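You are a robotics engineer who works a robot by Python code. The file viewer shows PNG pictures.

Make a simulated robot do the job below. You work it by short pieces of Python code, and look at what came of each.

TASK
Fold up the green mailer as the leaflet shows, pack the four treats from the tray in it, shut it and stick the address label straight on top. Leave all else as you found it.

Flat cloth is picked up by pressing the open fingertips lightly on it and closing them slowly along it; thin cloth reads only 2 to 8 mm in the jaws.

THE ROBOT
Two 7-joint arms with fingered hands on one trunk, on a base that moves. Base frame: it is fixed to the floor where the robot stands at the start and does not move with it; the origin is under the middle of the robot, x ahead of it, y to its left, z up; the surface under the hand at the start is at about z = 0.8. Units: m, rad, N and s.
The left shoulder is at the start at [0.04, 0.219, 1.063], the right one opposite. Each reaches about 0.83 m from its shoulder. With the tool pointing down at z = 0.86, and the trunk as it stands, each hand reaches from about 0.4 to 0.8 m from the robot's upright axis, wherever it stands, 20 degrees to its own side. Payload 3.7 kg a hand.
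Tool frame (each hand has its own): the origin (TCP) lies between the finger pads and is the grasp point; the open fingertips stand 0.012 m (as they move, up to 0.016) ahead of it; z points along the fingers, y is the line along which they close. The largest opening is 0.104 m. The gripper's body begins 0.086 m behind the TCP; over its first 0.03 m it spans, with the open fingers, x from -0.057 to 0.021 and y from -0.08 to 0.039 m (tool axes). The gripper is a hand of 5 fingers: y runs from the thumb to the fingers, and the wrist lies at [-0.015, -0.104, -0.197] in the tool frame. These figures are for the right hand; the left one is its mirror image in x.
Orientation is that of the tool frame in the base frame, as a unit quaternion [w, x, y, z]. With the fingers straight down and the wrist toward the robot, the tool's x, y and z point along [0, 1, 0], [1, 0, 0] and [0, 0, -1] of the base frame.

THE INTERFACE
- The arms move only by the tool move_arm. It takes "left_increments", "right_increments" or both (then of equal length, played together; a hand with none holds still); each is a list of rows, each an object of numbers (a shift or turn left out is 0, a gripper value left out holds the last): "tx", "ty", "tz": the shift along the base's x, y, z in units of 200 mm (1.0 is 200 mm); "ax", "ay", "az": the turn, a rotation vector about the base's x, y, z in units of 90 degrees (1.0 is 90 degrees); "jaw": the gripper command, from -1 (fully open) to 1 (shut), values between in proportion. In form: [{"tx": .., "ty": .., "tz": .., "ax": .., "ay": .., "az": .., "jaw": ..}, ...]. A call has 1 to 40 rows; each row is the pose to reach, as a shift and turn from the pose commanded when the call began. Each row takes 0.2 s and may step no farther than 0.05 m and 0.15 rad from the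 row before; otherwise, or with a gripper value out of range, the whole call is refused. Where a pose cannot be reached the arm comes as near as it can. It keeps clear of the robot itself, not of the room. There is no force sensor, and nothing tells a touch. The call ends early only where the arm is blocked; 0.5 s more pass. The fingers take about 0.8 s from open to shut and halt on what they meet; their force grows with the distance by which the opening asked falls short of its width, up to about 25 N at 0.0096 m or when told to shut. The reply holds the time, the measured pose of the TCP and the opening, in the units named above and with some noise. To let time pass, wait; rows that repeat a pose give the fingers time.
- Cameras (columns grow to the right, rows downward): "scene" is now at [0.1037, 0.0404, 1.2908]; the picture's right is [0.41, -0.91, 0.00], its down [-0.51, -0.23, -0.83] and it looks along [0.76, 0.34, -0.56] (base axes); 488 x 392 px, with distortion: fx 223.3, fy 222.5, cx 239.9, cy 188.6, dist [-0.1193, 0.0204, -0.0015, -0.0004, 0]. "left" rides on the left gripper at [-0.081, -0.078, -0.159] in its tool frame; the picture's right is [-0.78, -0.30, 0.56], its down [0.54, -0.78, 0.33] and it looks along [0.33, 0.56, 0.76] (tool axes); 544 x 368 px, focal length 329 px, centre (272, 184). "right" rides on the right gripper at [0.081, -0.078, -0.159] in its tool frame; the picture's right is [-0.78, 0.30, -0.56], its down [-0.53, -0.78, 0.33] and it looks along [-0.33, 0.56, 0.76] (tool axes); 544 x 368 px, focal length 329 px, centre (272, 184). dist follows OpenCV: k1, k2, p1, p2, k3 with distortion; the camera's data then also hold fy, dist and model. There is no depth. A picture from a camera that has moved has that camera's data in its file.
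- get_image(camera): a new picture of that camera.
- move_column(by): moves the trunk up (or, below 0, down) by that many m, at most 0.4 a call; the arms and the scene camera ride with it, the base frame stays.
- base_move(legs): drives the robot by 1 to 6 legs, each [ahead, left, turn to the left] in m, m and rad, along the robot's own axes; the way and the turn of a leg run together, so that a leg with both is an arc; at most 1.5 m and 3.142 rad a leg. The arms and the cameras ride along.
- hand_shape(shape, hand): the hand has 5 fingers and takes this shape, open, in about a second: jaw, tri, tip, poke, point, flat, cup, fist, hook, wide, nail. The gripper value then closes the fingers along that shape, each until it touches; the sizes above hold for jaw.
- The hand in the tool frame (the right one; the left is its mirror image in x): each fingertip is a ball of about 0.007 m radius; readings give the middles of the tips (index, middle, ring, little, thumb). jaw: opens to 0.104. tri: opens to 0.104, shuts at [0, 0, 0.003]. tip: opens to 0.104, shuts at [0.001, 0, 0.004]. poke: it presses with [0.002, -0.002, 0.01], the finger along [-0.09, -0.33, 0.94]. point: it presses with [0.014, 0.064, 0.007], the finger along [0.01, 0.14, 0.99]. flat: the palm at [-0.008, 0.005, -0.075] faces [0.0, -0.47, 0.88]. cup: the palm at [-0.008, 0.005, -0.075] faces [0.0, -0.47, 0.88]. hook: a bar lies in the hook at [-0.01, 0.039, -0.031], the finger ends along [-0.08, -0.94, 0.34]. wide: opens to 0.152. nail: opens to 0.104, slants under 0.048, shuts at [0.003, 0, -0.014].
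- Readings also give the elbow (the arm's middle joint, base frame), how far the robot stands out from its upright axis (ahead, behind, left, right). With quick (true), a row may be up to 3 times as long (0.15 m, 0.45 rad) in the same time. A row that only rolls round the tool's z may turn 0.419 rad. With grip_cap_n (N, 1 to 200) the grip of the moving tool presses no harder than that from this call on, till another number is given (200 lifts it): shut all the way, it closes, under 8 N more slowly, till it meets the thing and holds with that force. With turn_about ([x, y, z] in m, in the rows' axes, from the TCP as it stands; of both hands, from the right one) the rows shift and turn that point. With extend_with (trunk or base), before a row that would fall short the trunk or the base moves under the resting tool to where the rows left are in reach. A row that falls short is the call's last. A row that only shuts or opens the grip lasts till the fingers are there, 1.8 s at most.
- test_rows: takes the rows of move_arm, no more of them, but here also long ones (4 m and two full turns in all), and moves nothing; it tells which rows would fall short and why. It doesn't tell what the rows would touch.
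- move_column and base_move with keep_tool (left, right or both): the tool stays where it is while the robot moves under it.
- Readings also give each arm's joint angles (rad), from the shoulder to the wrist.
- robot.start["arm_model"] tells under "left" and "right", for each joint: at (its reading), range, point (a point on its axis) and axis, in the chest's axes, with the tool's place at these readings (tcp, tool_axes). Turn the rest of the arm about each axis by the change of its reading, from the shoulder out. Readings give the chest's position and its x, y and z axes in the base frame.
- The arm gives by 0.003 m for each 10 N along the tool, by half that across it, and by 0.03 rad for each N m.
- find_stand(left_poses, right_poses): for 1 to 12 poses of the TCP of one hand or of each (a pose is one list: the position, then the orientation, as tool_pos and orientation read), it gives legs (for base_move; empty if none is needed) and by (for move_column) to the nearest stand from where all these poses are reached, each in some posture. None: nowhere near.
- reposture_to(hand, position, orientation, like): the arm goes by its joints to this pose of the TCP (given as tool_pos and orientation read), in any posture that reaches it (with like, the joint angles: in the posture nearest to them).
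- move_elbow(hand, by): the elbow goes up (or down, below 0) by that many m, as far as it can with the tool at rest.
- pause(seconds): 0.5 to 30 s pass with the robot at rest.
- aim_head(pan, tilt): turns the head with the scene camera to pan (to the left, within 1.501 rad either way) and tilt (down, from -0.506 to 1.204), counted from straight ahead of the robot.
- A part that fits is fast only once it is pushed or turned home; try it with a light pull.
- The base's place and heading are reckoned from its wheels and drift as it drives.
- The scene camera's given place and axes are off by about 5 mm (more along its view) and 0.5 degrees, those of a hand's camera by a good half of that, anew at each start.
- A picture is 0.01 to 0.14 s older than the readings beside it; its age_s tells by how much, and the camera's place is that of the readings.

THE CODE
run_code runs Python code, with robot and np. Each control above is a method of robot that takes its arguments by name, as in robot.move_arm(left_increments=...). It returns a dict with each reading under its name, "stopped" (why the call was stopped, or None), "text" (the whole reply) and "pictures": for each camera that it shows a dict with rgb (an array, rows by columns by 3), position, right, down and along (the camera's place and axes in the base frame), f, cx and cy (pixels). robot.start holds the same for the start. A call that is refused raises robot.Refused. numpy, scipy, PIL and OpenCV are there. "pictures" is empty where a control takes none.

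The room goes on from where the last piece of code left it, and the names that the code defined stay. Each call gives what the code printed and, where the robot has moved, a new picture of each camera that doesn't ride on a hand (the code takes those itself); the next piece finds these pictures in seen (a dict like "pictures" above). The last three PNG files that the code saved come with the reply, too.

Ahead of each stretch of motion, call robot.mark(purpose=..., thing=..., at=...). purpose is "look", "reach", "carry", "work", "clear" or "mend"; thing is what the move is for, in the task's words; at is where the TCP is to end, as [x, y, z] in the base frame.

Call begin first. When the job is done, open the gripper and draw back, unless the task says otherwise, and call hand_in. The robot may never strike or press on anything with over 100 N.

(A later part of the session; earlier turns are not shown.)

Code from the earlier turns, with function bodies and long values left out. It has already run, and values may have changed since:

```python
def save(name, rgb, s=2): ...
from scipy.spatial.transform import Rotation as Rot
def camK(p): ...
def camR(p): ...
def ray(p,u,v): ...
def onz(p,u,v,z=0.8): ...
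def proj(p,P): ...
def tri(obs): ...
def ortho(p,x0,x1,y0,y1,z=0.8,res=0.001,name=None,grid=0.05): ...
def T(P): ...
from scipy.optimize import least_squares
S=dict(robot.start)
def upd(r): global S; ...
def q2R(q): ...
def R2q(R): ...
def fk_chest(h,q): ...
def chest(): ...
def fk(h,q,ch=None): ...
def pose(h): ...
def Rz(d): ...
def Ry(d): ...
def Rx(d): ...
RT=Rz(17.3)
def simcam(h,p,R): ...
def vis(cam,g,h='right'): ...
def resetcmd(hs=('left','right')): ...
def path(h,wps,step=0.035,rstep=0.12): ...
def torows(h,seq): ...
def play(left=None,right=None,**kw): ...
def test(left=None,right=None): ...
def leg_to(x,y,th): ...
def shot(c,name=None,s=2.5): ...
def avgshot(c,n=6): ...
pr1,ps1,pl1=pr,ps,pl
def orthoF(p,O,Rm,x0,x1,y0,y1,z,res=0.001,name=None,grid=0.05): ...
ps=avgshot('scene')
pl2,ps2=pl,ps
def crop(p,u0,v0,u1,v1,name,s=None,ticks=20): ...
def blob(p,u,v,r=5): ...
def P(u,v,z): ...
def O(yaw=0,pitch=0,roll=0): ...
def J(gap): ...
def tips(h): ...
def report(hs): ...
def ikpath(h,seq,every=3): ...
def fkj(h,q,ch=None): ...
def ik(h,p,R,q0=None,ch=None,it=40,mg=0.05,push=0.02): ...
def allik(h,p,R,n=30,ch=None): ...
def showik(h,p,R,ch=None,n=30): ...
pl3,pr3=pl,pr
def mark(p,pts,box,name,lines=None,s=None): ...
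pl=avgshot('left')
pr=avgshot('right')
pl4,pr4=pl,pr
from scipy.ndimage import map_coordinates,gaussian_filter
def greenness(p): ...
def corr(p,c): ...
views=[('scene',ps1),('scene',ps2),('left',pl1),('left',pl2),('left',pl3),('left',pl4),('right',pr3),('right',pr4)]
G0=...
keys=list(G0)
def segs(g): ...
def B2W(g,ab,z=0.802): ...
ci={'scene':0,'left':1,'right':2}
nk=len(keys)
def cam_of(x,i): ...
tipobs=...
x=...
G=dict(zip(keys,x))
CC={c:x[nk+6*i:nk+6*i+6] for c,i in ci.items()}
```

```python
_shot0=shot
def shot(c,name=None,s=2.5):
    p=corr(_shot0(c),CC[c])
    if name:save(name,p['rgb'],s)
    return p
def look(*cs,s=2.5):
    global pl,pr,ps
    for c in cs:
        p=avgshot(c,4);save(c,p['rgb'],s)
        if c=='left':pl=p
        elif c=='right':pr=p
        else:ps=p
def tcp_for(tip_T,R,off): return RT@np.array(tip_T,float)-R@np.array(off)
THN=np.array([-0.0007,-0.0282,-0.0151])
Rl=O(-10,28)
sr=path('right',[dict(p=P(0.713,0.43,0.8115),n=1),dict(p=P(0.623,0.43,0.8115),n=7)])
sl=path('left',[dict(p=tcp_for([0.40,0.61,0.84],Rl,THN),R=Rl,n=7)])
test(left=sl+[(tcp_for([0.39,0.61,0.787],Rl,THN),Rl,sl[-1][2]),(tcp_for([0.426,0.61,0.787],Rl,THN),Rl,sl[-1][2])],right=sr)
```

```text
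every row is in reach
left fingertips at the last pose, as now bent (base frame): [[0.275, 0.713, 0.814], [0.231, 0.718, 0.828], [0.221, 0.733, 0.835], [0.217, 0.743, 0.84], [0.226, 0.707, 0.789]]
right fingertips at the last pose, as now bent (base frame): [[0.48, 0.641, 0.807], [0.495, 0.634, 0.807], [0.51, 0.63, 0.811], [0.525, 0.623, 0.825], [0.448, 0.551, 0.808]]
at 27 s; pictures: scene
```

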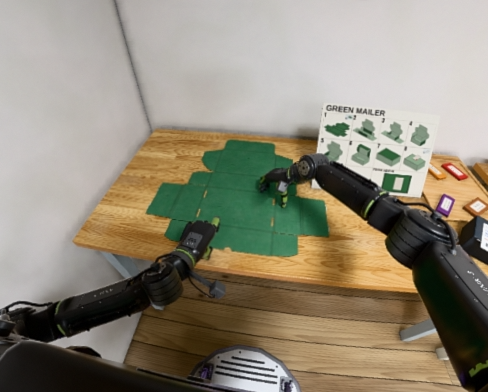

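```python
robot.mark(purpose='carry',thing='green mailer (slide it to the table edge)',at=P(0.623,0.43,0.8115).tolist())
play(left=sl,right=sr);look('left','scene')
orthoF(ps,np.zeros(3),RT,0.35,1.05,0.2,0.88,0.803,0.0007,'o1')
```

```text
left T [0.4303 0.6037 0.8428] err mm [-1.3 -1.5  2.9] rot [-0.2 -0.   0.1] gap 0.04 q [-0.12  0.94 -0.83  2.44 -0.57 -1.02  1.26] elb [0.12 0.91 0.98]
    index [0.4465 0.5986 0.8683] thumb [0.3986 0.6085 0.8429] tool [-0.0023, 0.0269, -0.0146] [-0.0007, -0.0282, -0.0151]
right T [0.6254 0.4298 0.8145] err mm [ 2.4 -0.2  3. ] rot [ 0.2 -0.4 -0.1] gap 0.0791 q [ 1.16  0.44 -1.5   1.42  1.1  -0.77  0.18] elb [0.39 0.11 1.06]
    index [0.6507 0.4686 0.8111] thumb [0.5973 0.3951 0.8115] tool [0.0057, 0.046, 0.0037] [-0.0009, -0.0446, 0.0027]
at 29 s; pictures: scene, left.png, scene.png, o1.png
```

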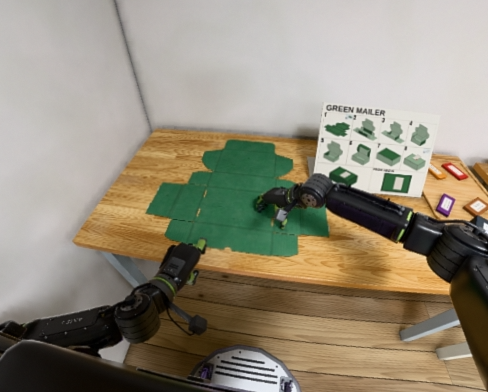

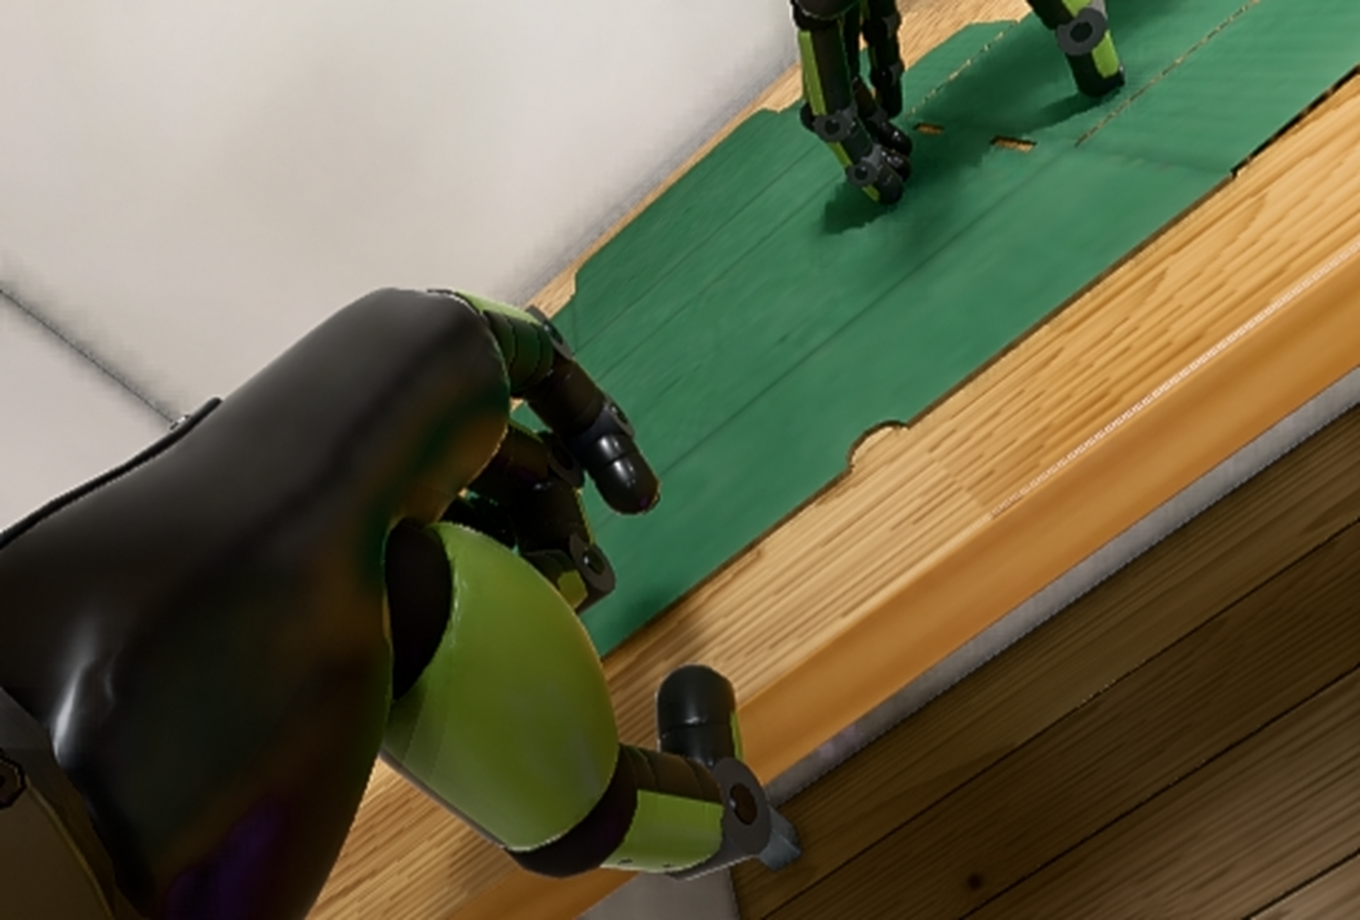

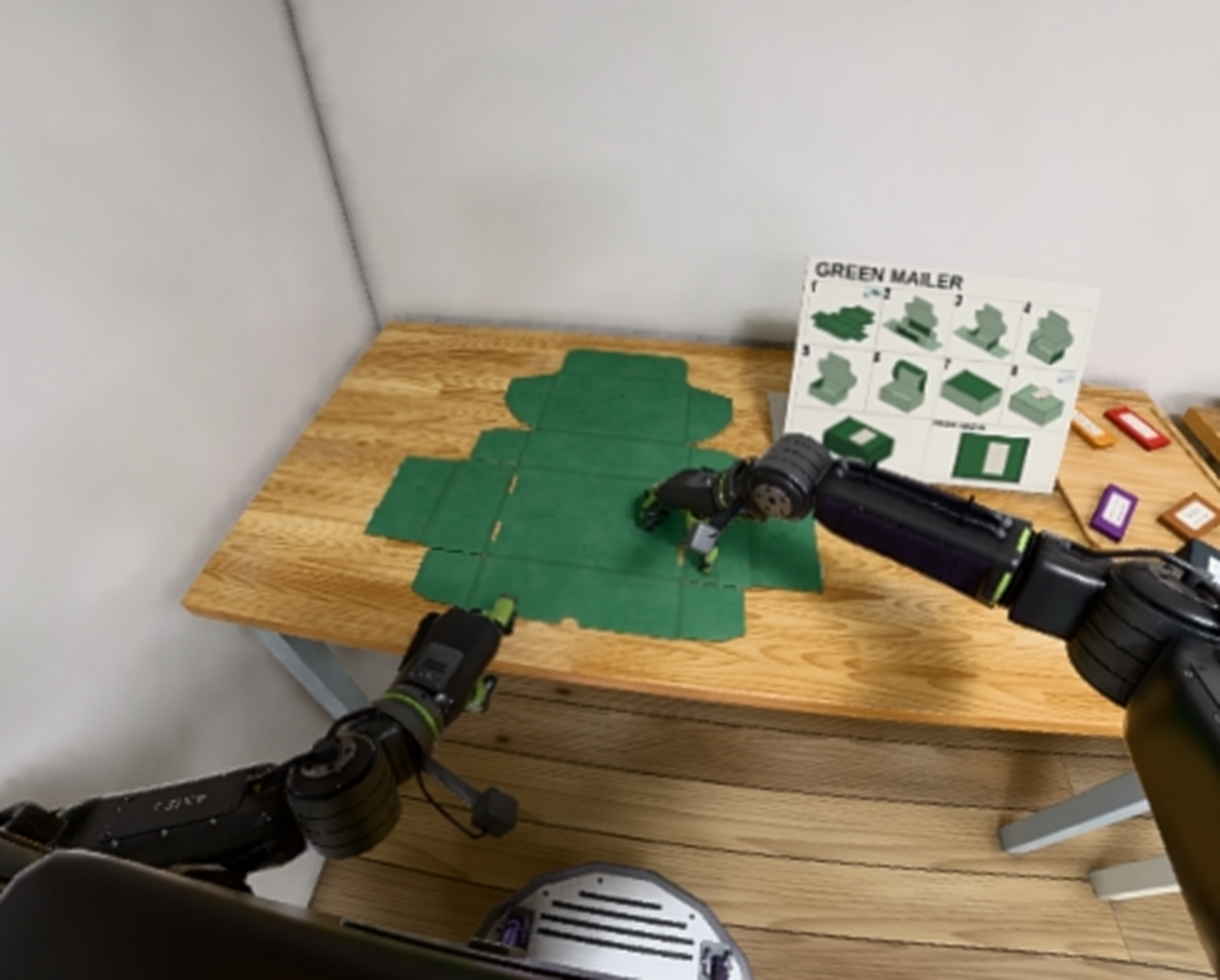

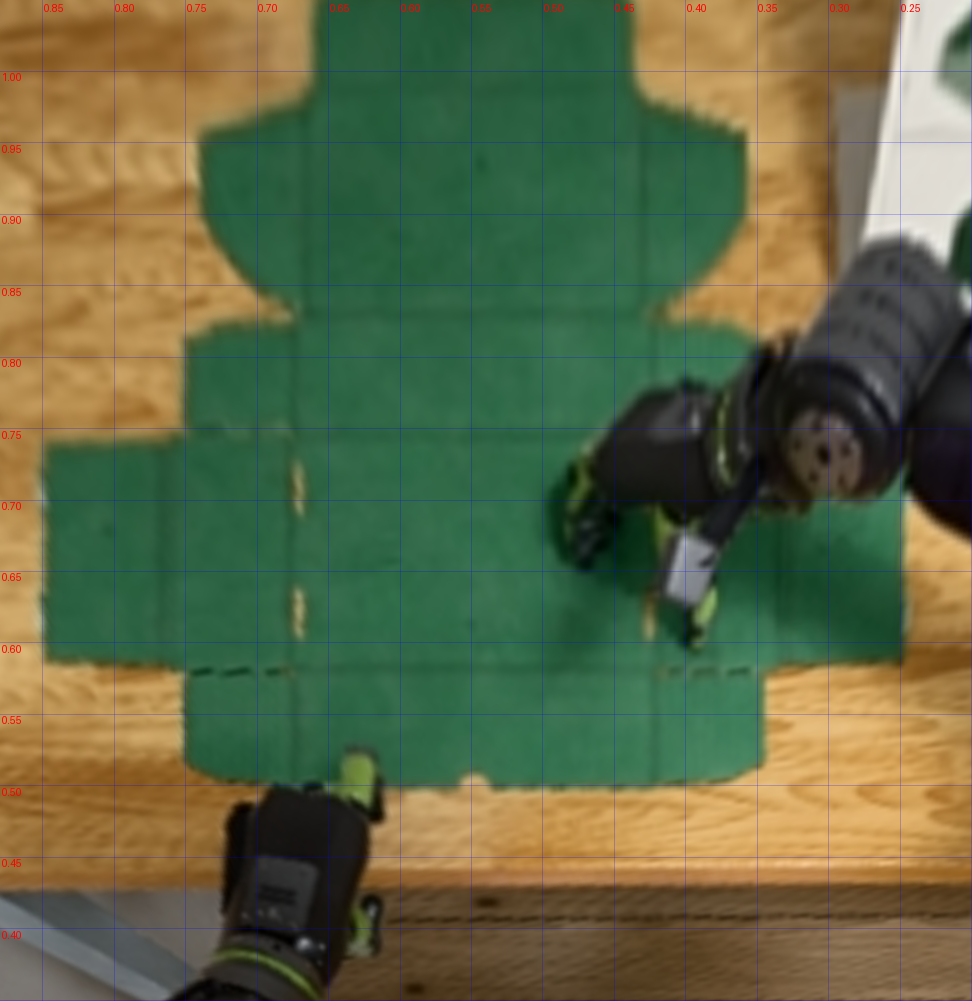

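```python
crop(pl,420,0,544,110,'a');crop(pl,230,150,380,280,'b');look('right')
```

```text
at 29 s; pictures: a.png, b.png, right.png
```

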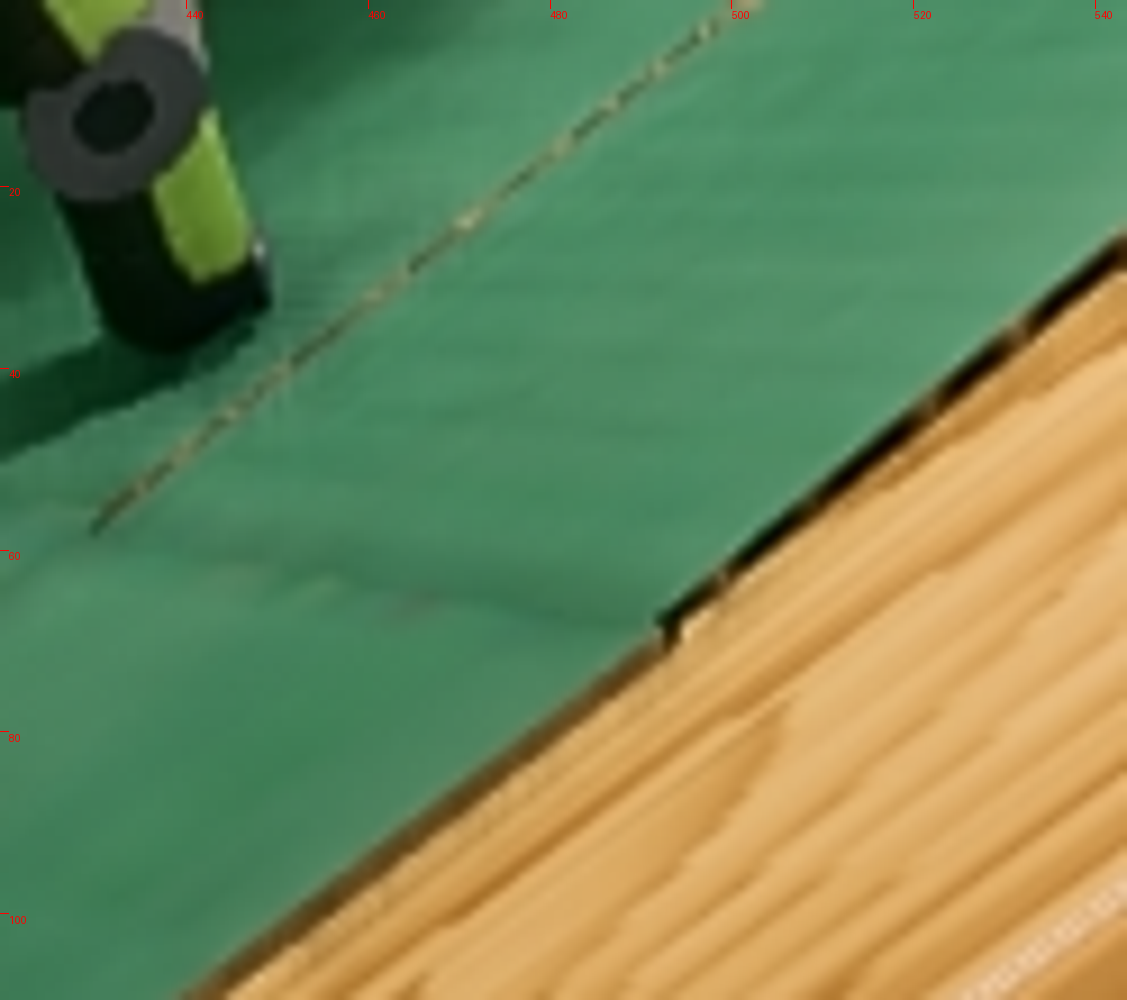

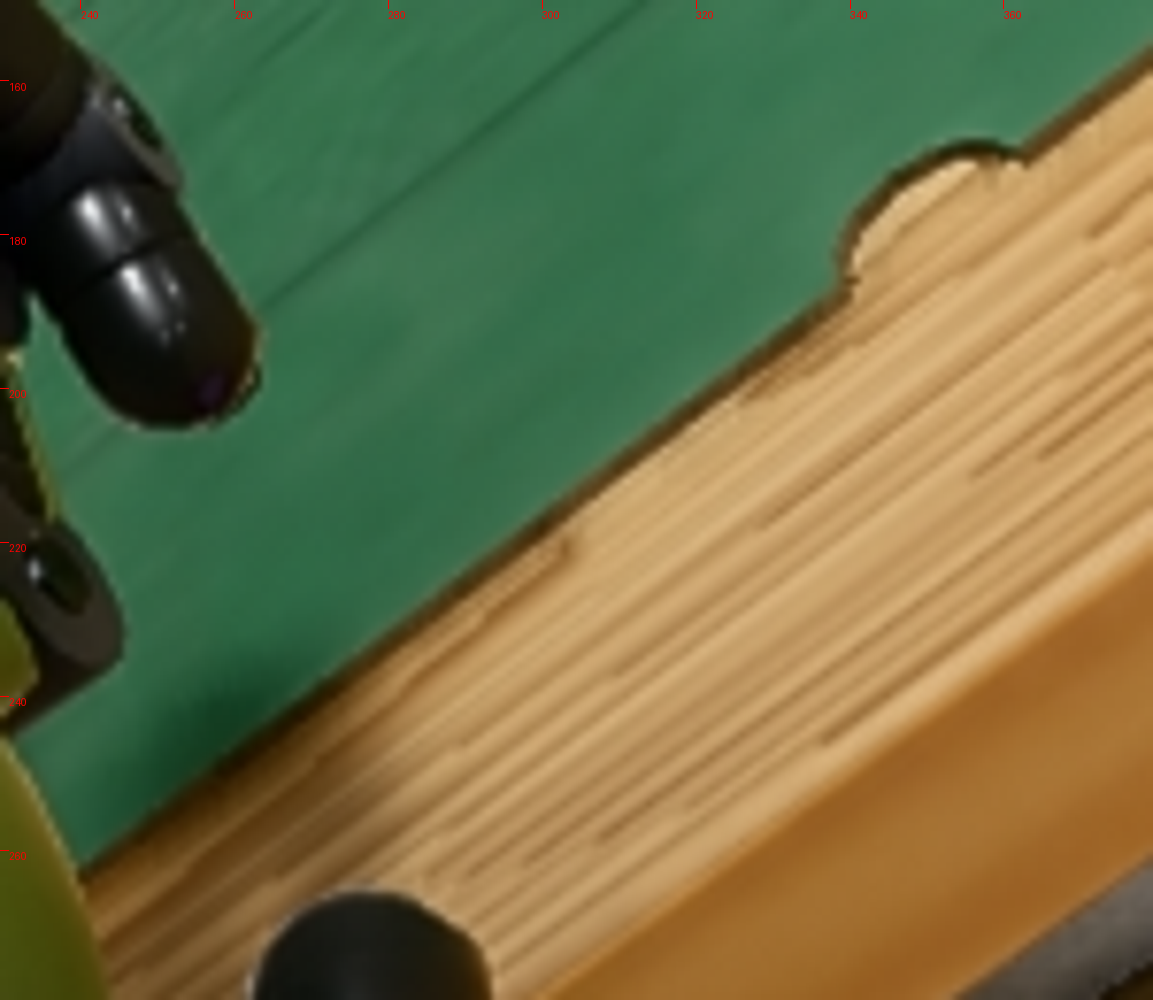

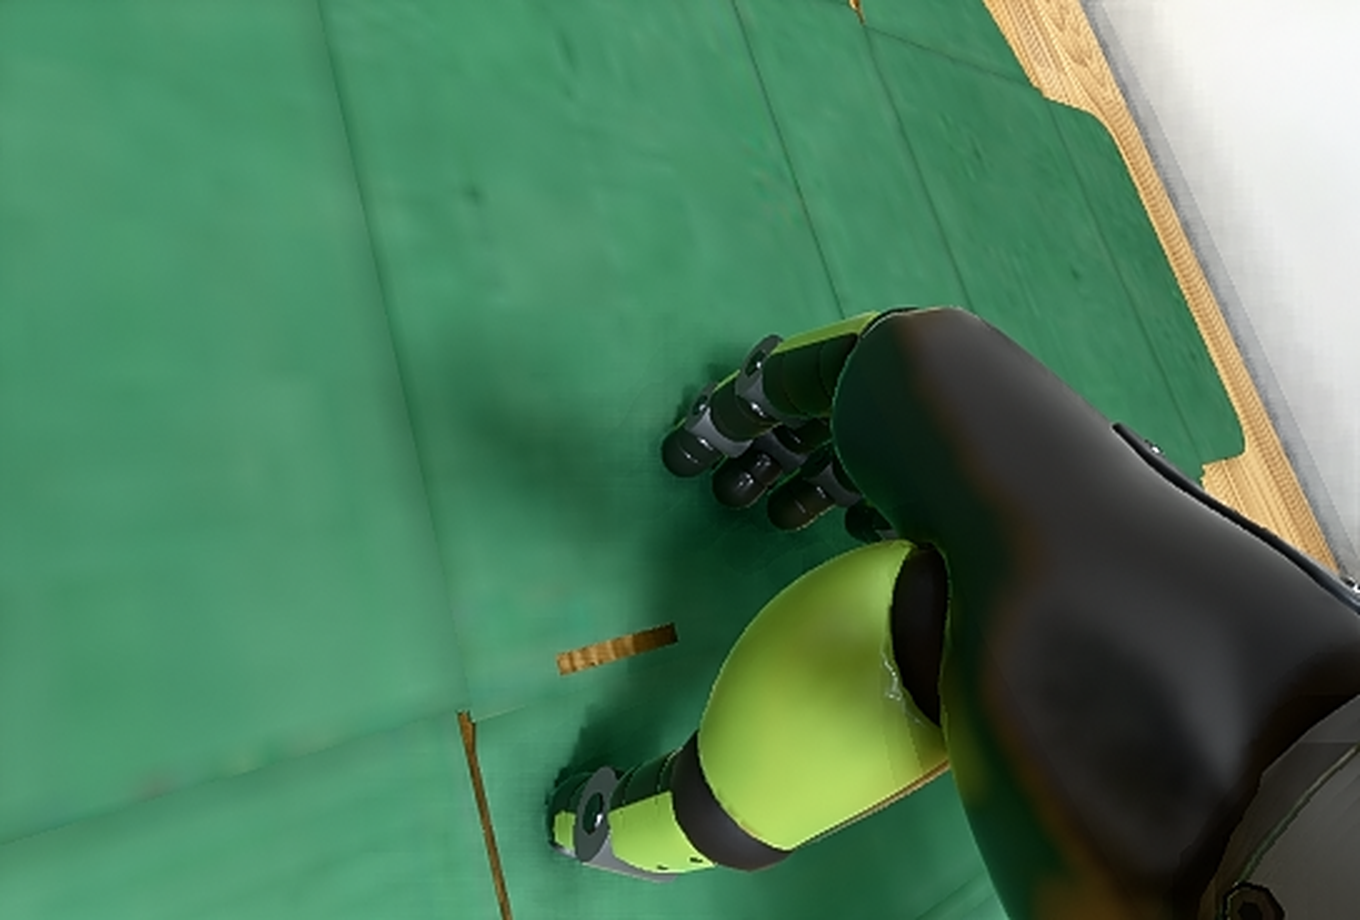

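```python
def tool_pt(p,h,u,v,x):
    pp,R=pose(h);o=R.T@(p['position']-pp);r=R.T@ray(p,u,v);return o+r*(x-o[0])/r[0]
ipj=tool_pt(pl,'left',297,321,-0.0095);print('IP',ipj,'dir',THN-ipj,np.degrees(np.arctan2((THN-ipj)[1],(THN-ipj)[2])))
Rl=O(0,8)
robot.mark(purpose='reach',thing='front wall of the green mailer',at=tcp_for([0.482,0.59,0.808],Rl,THN).tolist())
play(left=path('left',[dict(p=tcp_for([0.482,0.59,0.822],Rl,THN),R=Rl,n=5),dict(p=tcp_for([0.482,0.59,0.813],Rl,THN),n=1)]))
for z in [0.810,0.807,0.804]:
    play(left=path('left',[dict(p=tcp_for([0.482,0.59,z],Rl,THN))]))
    if tips('left')[4][2]-z>0.002:break
look('left');crop(pl,220,170,380,368,'a')
```

```text
IP [-0.0095 -0.0503 -0.0243] dir [0.0088 0.0221 0.0092] 67.39355568219153
left T [0.5115 0.5883 0.8052] err mm [-0.5 -2.4  3.2] rot [-0.   0.1 -0.3] gap 0.04 q [ 0.29  0.64 -0.82  2.15  0.01 -1.36  0.99] elb [0.21 0.84 0.93]
    index [0.5361 0.5859 0.8233] thumb [0.4815 0.5878 0.8163] tool [-0.0023, 0.0269, -0.0146] [-0.0007, -0.0282, -0.0151]
left T [0.5115 0.5893 0.8016] err mm [-0.6 -1.4  2.6] rot [-0.   0.1 -0.3] gap 0.04 q [ 0.28  0.64 -0.82  2.14  0.   -1.35  1.  ] elb [0.21 0.84 0.93]
    index [0.5361 0.5869 0.8197] thumb [0.4815 0.5887 0.8127] tool [-0.0023, 0.0269, -0.0146] [-0.0007, -0.0282, -0.0151]
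at 32 s; pictures: scene, left.png, a.png
```

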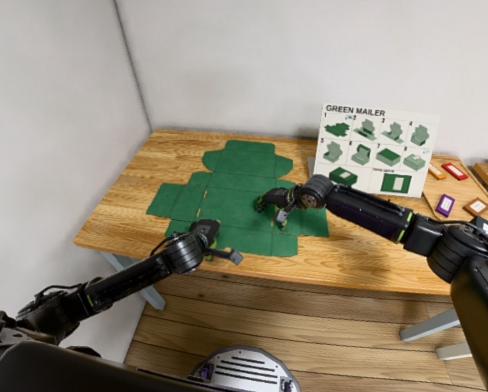

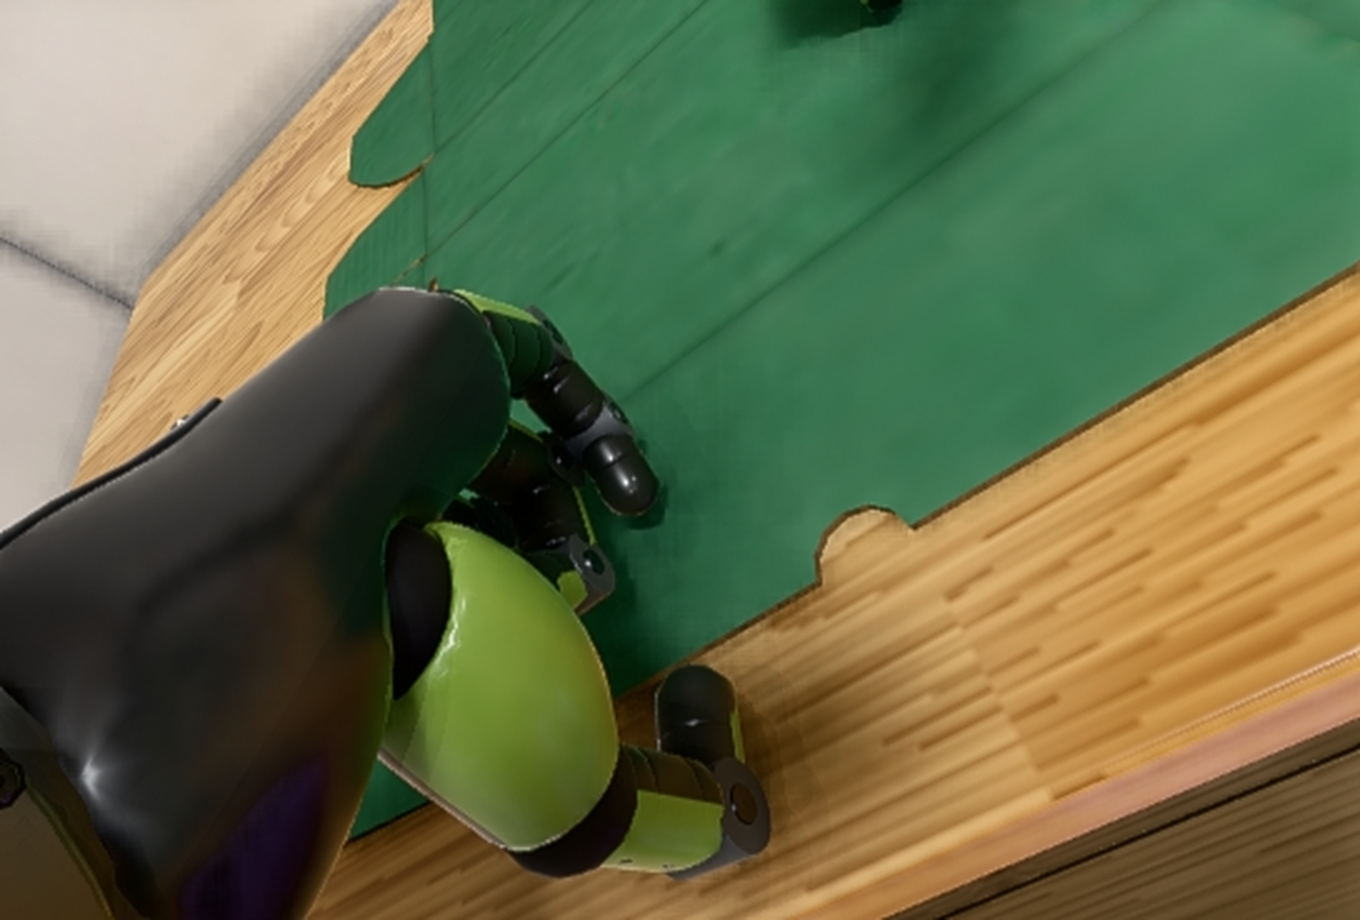

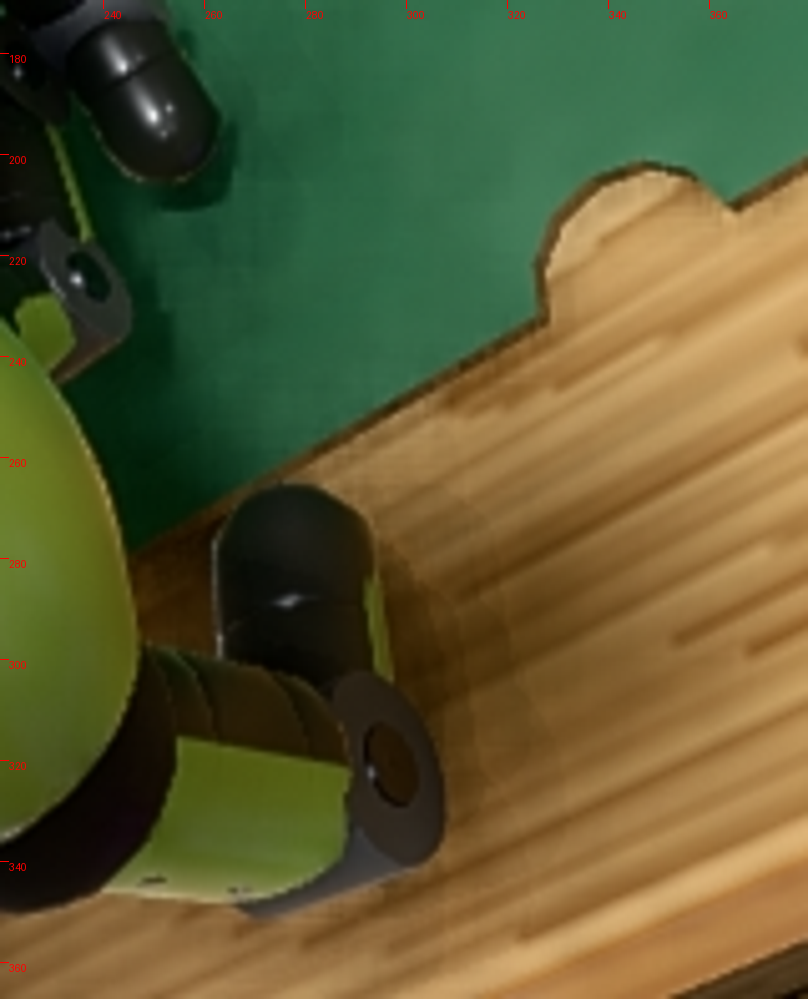

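```python
for z in [0.8065,0.8035,0.801]:
    play(left=path('left',[dict(p=tcp_for([0.484,0.59,z],Rl,THN))]))
    if tips('left')[4][2]-z>0.0045:break
look('left');crop(pl,220,170,380,368,'a')
```

```text
left T [0.5123 0.5888 0.7975] err mm [-1.8 -1.9  2. ] rot [-0.1  0.1 -0.3] gap 0.04 q [ 0.28  0.64 -0.83  2.12 -0.   -1.34  1.  ] elb [0.21 0.84 0.94]
    index [0.5369 0.5864 0.8157] thumb [0.4823 0.5883 0.8086] tool [-0.0023, 0.0269, -0.0146] [-0.0007, -0.0282, -0.0151]
left T [0.512  0.589  0.7968] err mm [-2.  -1.7  4.3] rot [-0.1  0.1 -0.3] gap 0.04 q [ 0.28  0.64 -0.83  2.12 -0.   -1.33  1.  ] elb [0.21 0.84 0.93]
    index [0.5366 0.5866 0.815 ] thumb [0.4821 0.588  0.8088] tool [-0.0023, 0.0269, -0.0146] [-0.0012, -0.028, -0.016]
at 33 s; pictures: scene, left.png, a.png
```

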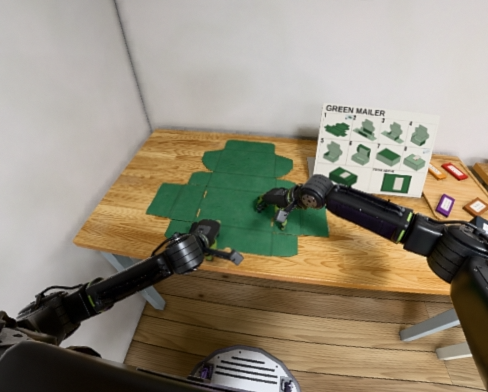

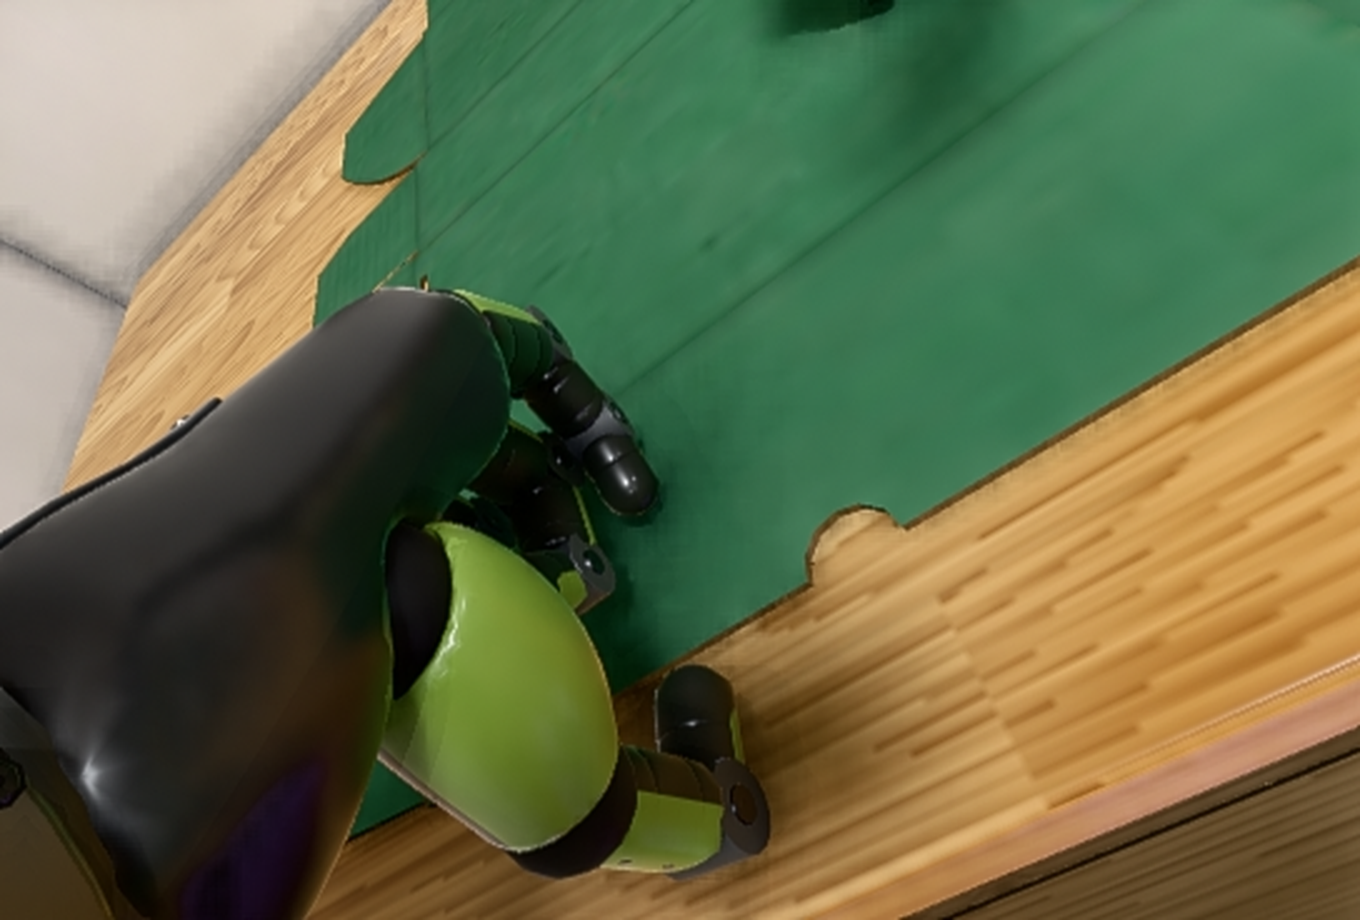

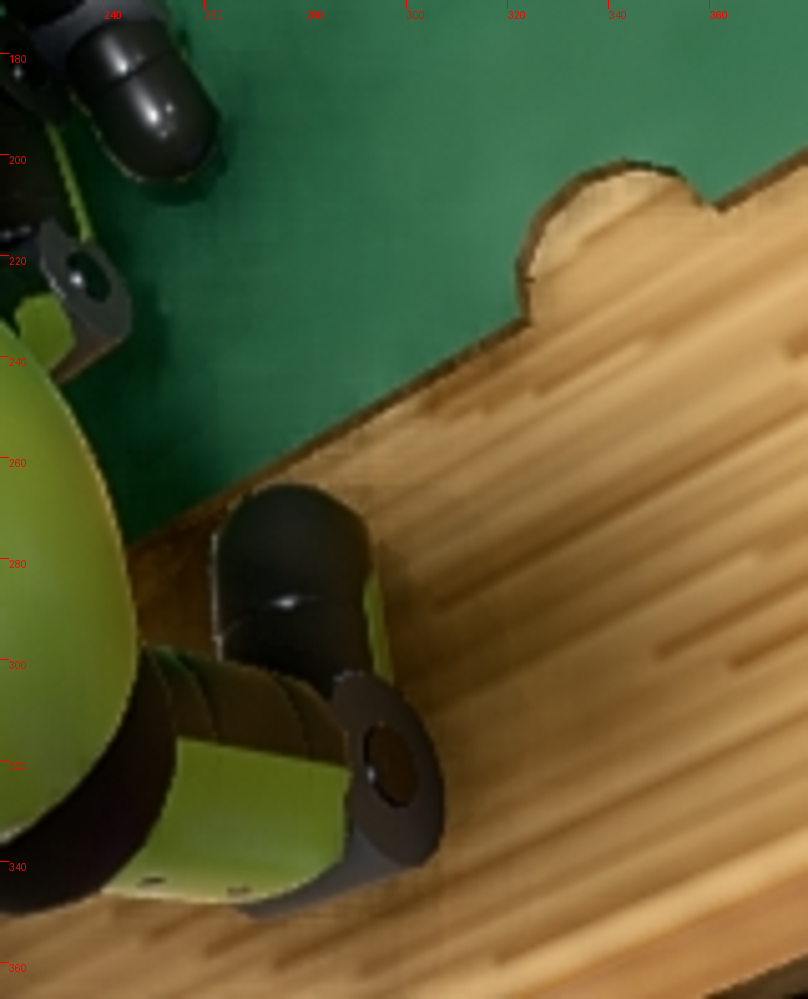

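```python
robot.mark(purpose='work',thing='front wall of the green mailer',at=tcp_for([0.50,0.59,0.808],Rl,THN).tolist())
for u in [0.495,0.501]:
    play(left=path('left',[dict(p=tcp_for([u,0.59,0.8042],Rl,THN),n=2)]))
look('left');crop(pl,220,170,380,368,'a')
```

```text
left T [0.5223 0.5899 0.7958] err mm [-2.7 -0.8  2.6] rot [-0.   0.3 -0.2] gap 0.0405 q [ 0.3   0.62 -0.82  2.09  0.02 -1.33  0.98] elb [0.22 0.83 0.93]
    index [0.547  0.5875 0.8139] thumb [0.4915 0.5888 0.8071] tool [-0.0023, 0.0269, -0.0146] [-0.0012, -0.029, -0.0153]
left T [0.5296 0.5897 0.7978] err mm [-1.4 -1.   4.6] rot [ 0.   0.3 -0.4] gap 0.0406 q [ 0.32  0.62 -0.82  2.07  0.04 -1.32  0.97] elb [0.22 0.83 0.93]
    index [0.5543 0.5872 0.8159] thumb [0.4987 0.5887 0.809 ] tool [-0.0023, 0.0269, -0.0146] [-0.0012, -0.0291, -0.0152]
at 34 s; pictures: scene, left.png, a.png
```

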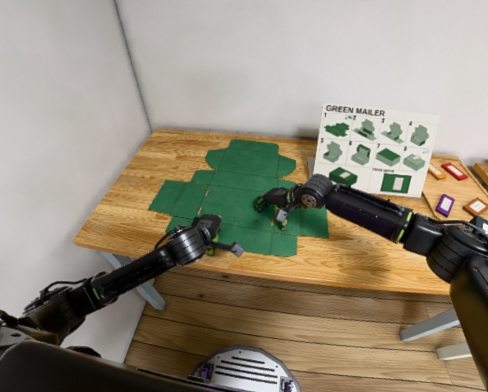

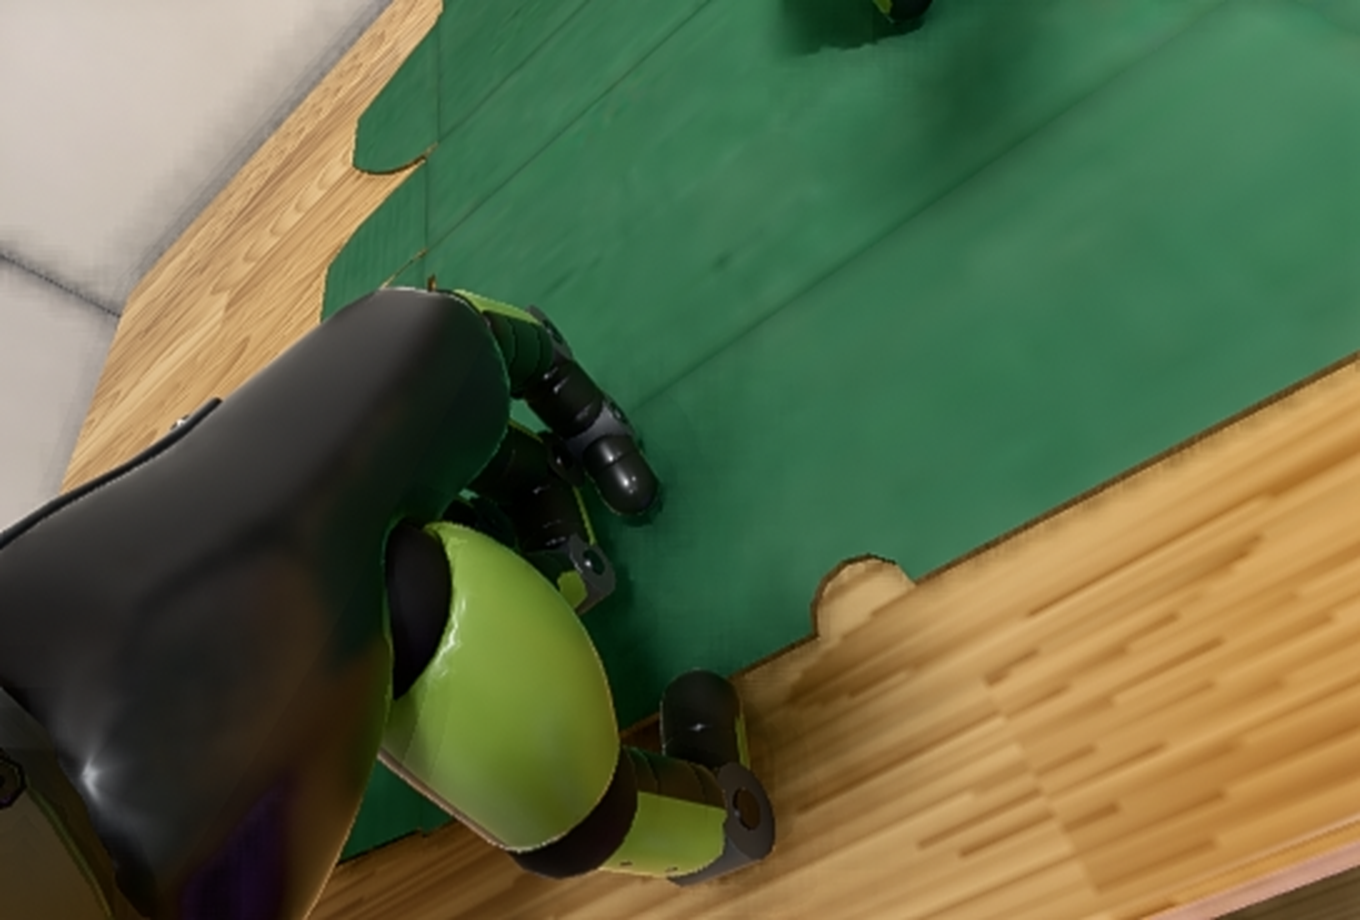

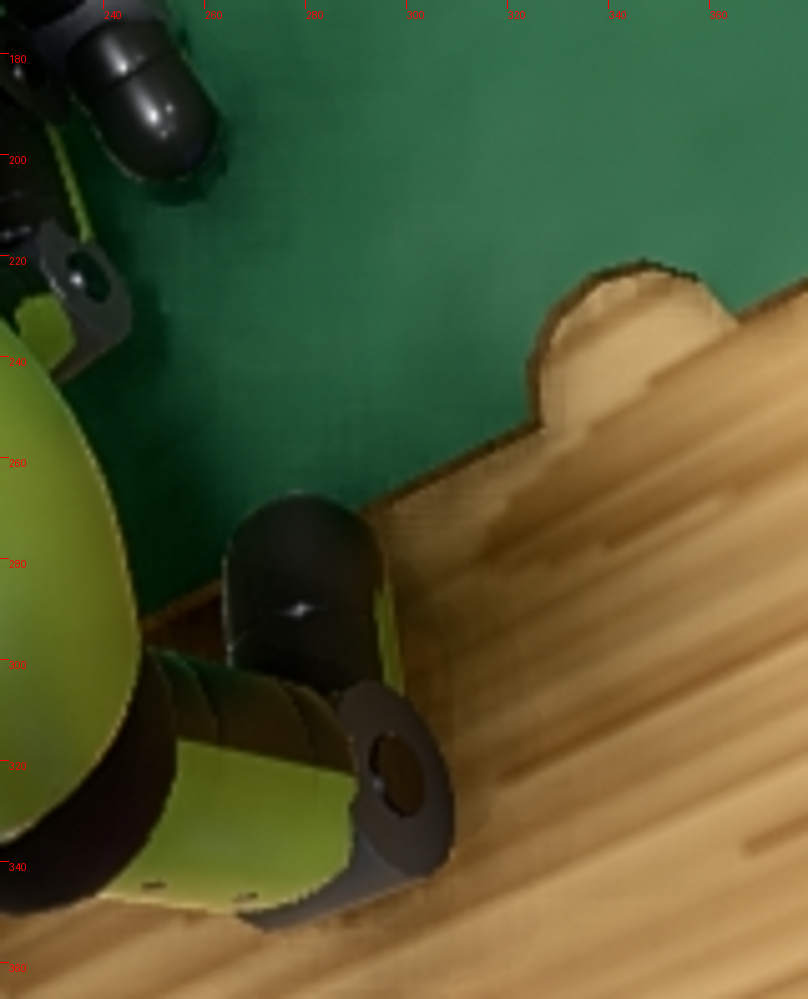

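```python
play(left=path('left',[dict(p=tcp_for([0.502,0.59,0.808],Rl,THN),n=2),dict(p=tcp_for([0.5035,0.59,0.814],Rl,THN),n=2),dict(p=tcp_for([0.505,0.59,0.82],Rl,THN),n=2)]))
look('right','left');crop(pl,220,170,380,368,'a')
```

```text
left T [0.5347 0.5898 0.8108] err mm [-0.4 -0.9  1.8] rot [-0.1  0.1 -0.3] gap 0.0403 q [ 0.34  0.62 -0.8   2.09  0.06 -1.35  0.96] elb [0.23 0.84 0.93]
    index [0.5593 0.5874 0.829 ] thumb [0.5056 0.588  0.8222] tool [-0.0023, 0.0269, -0.0146] [-0.0019, -0.0272, -0.0153]
at 36 s; pictures: scene, right.png, left.png, a.png
```

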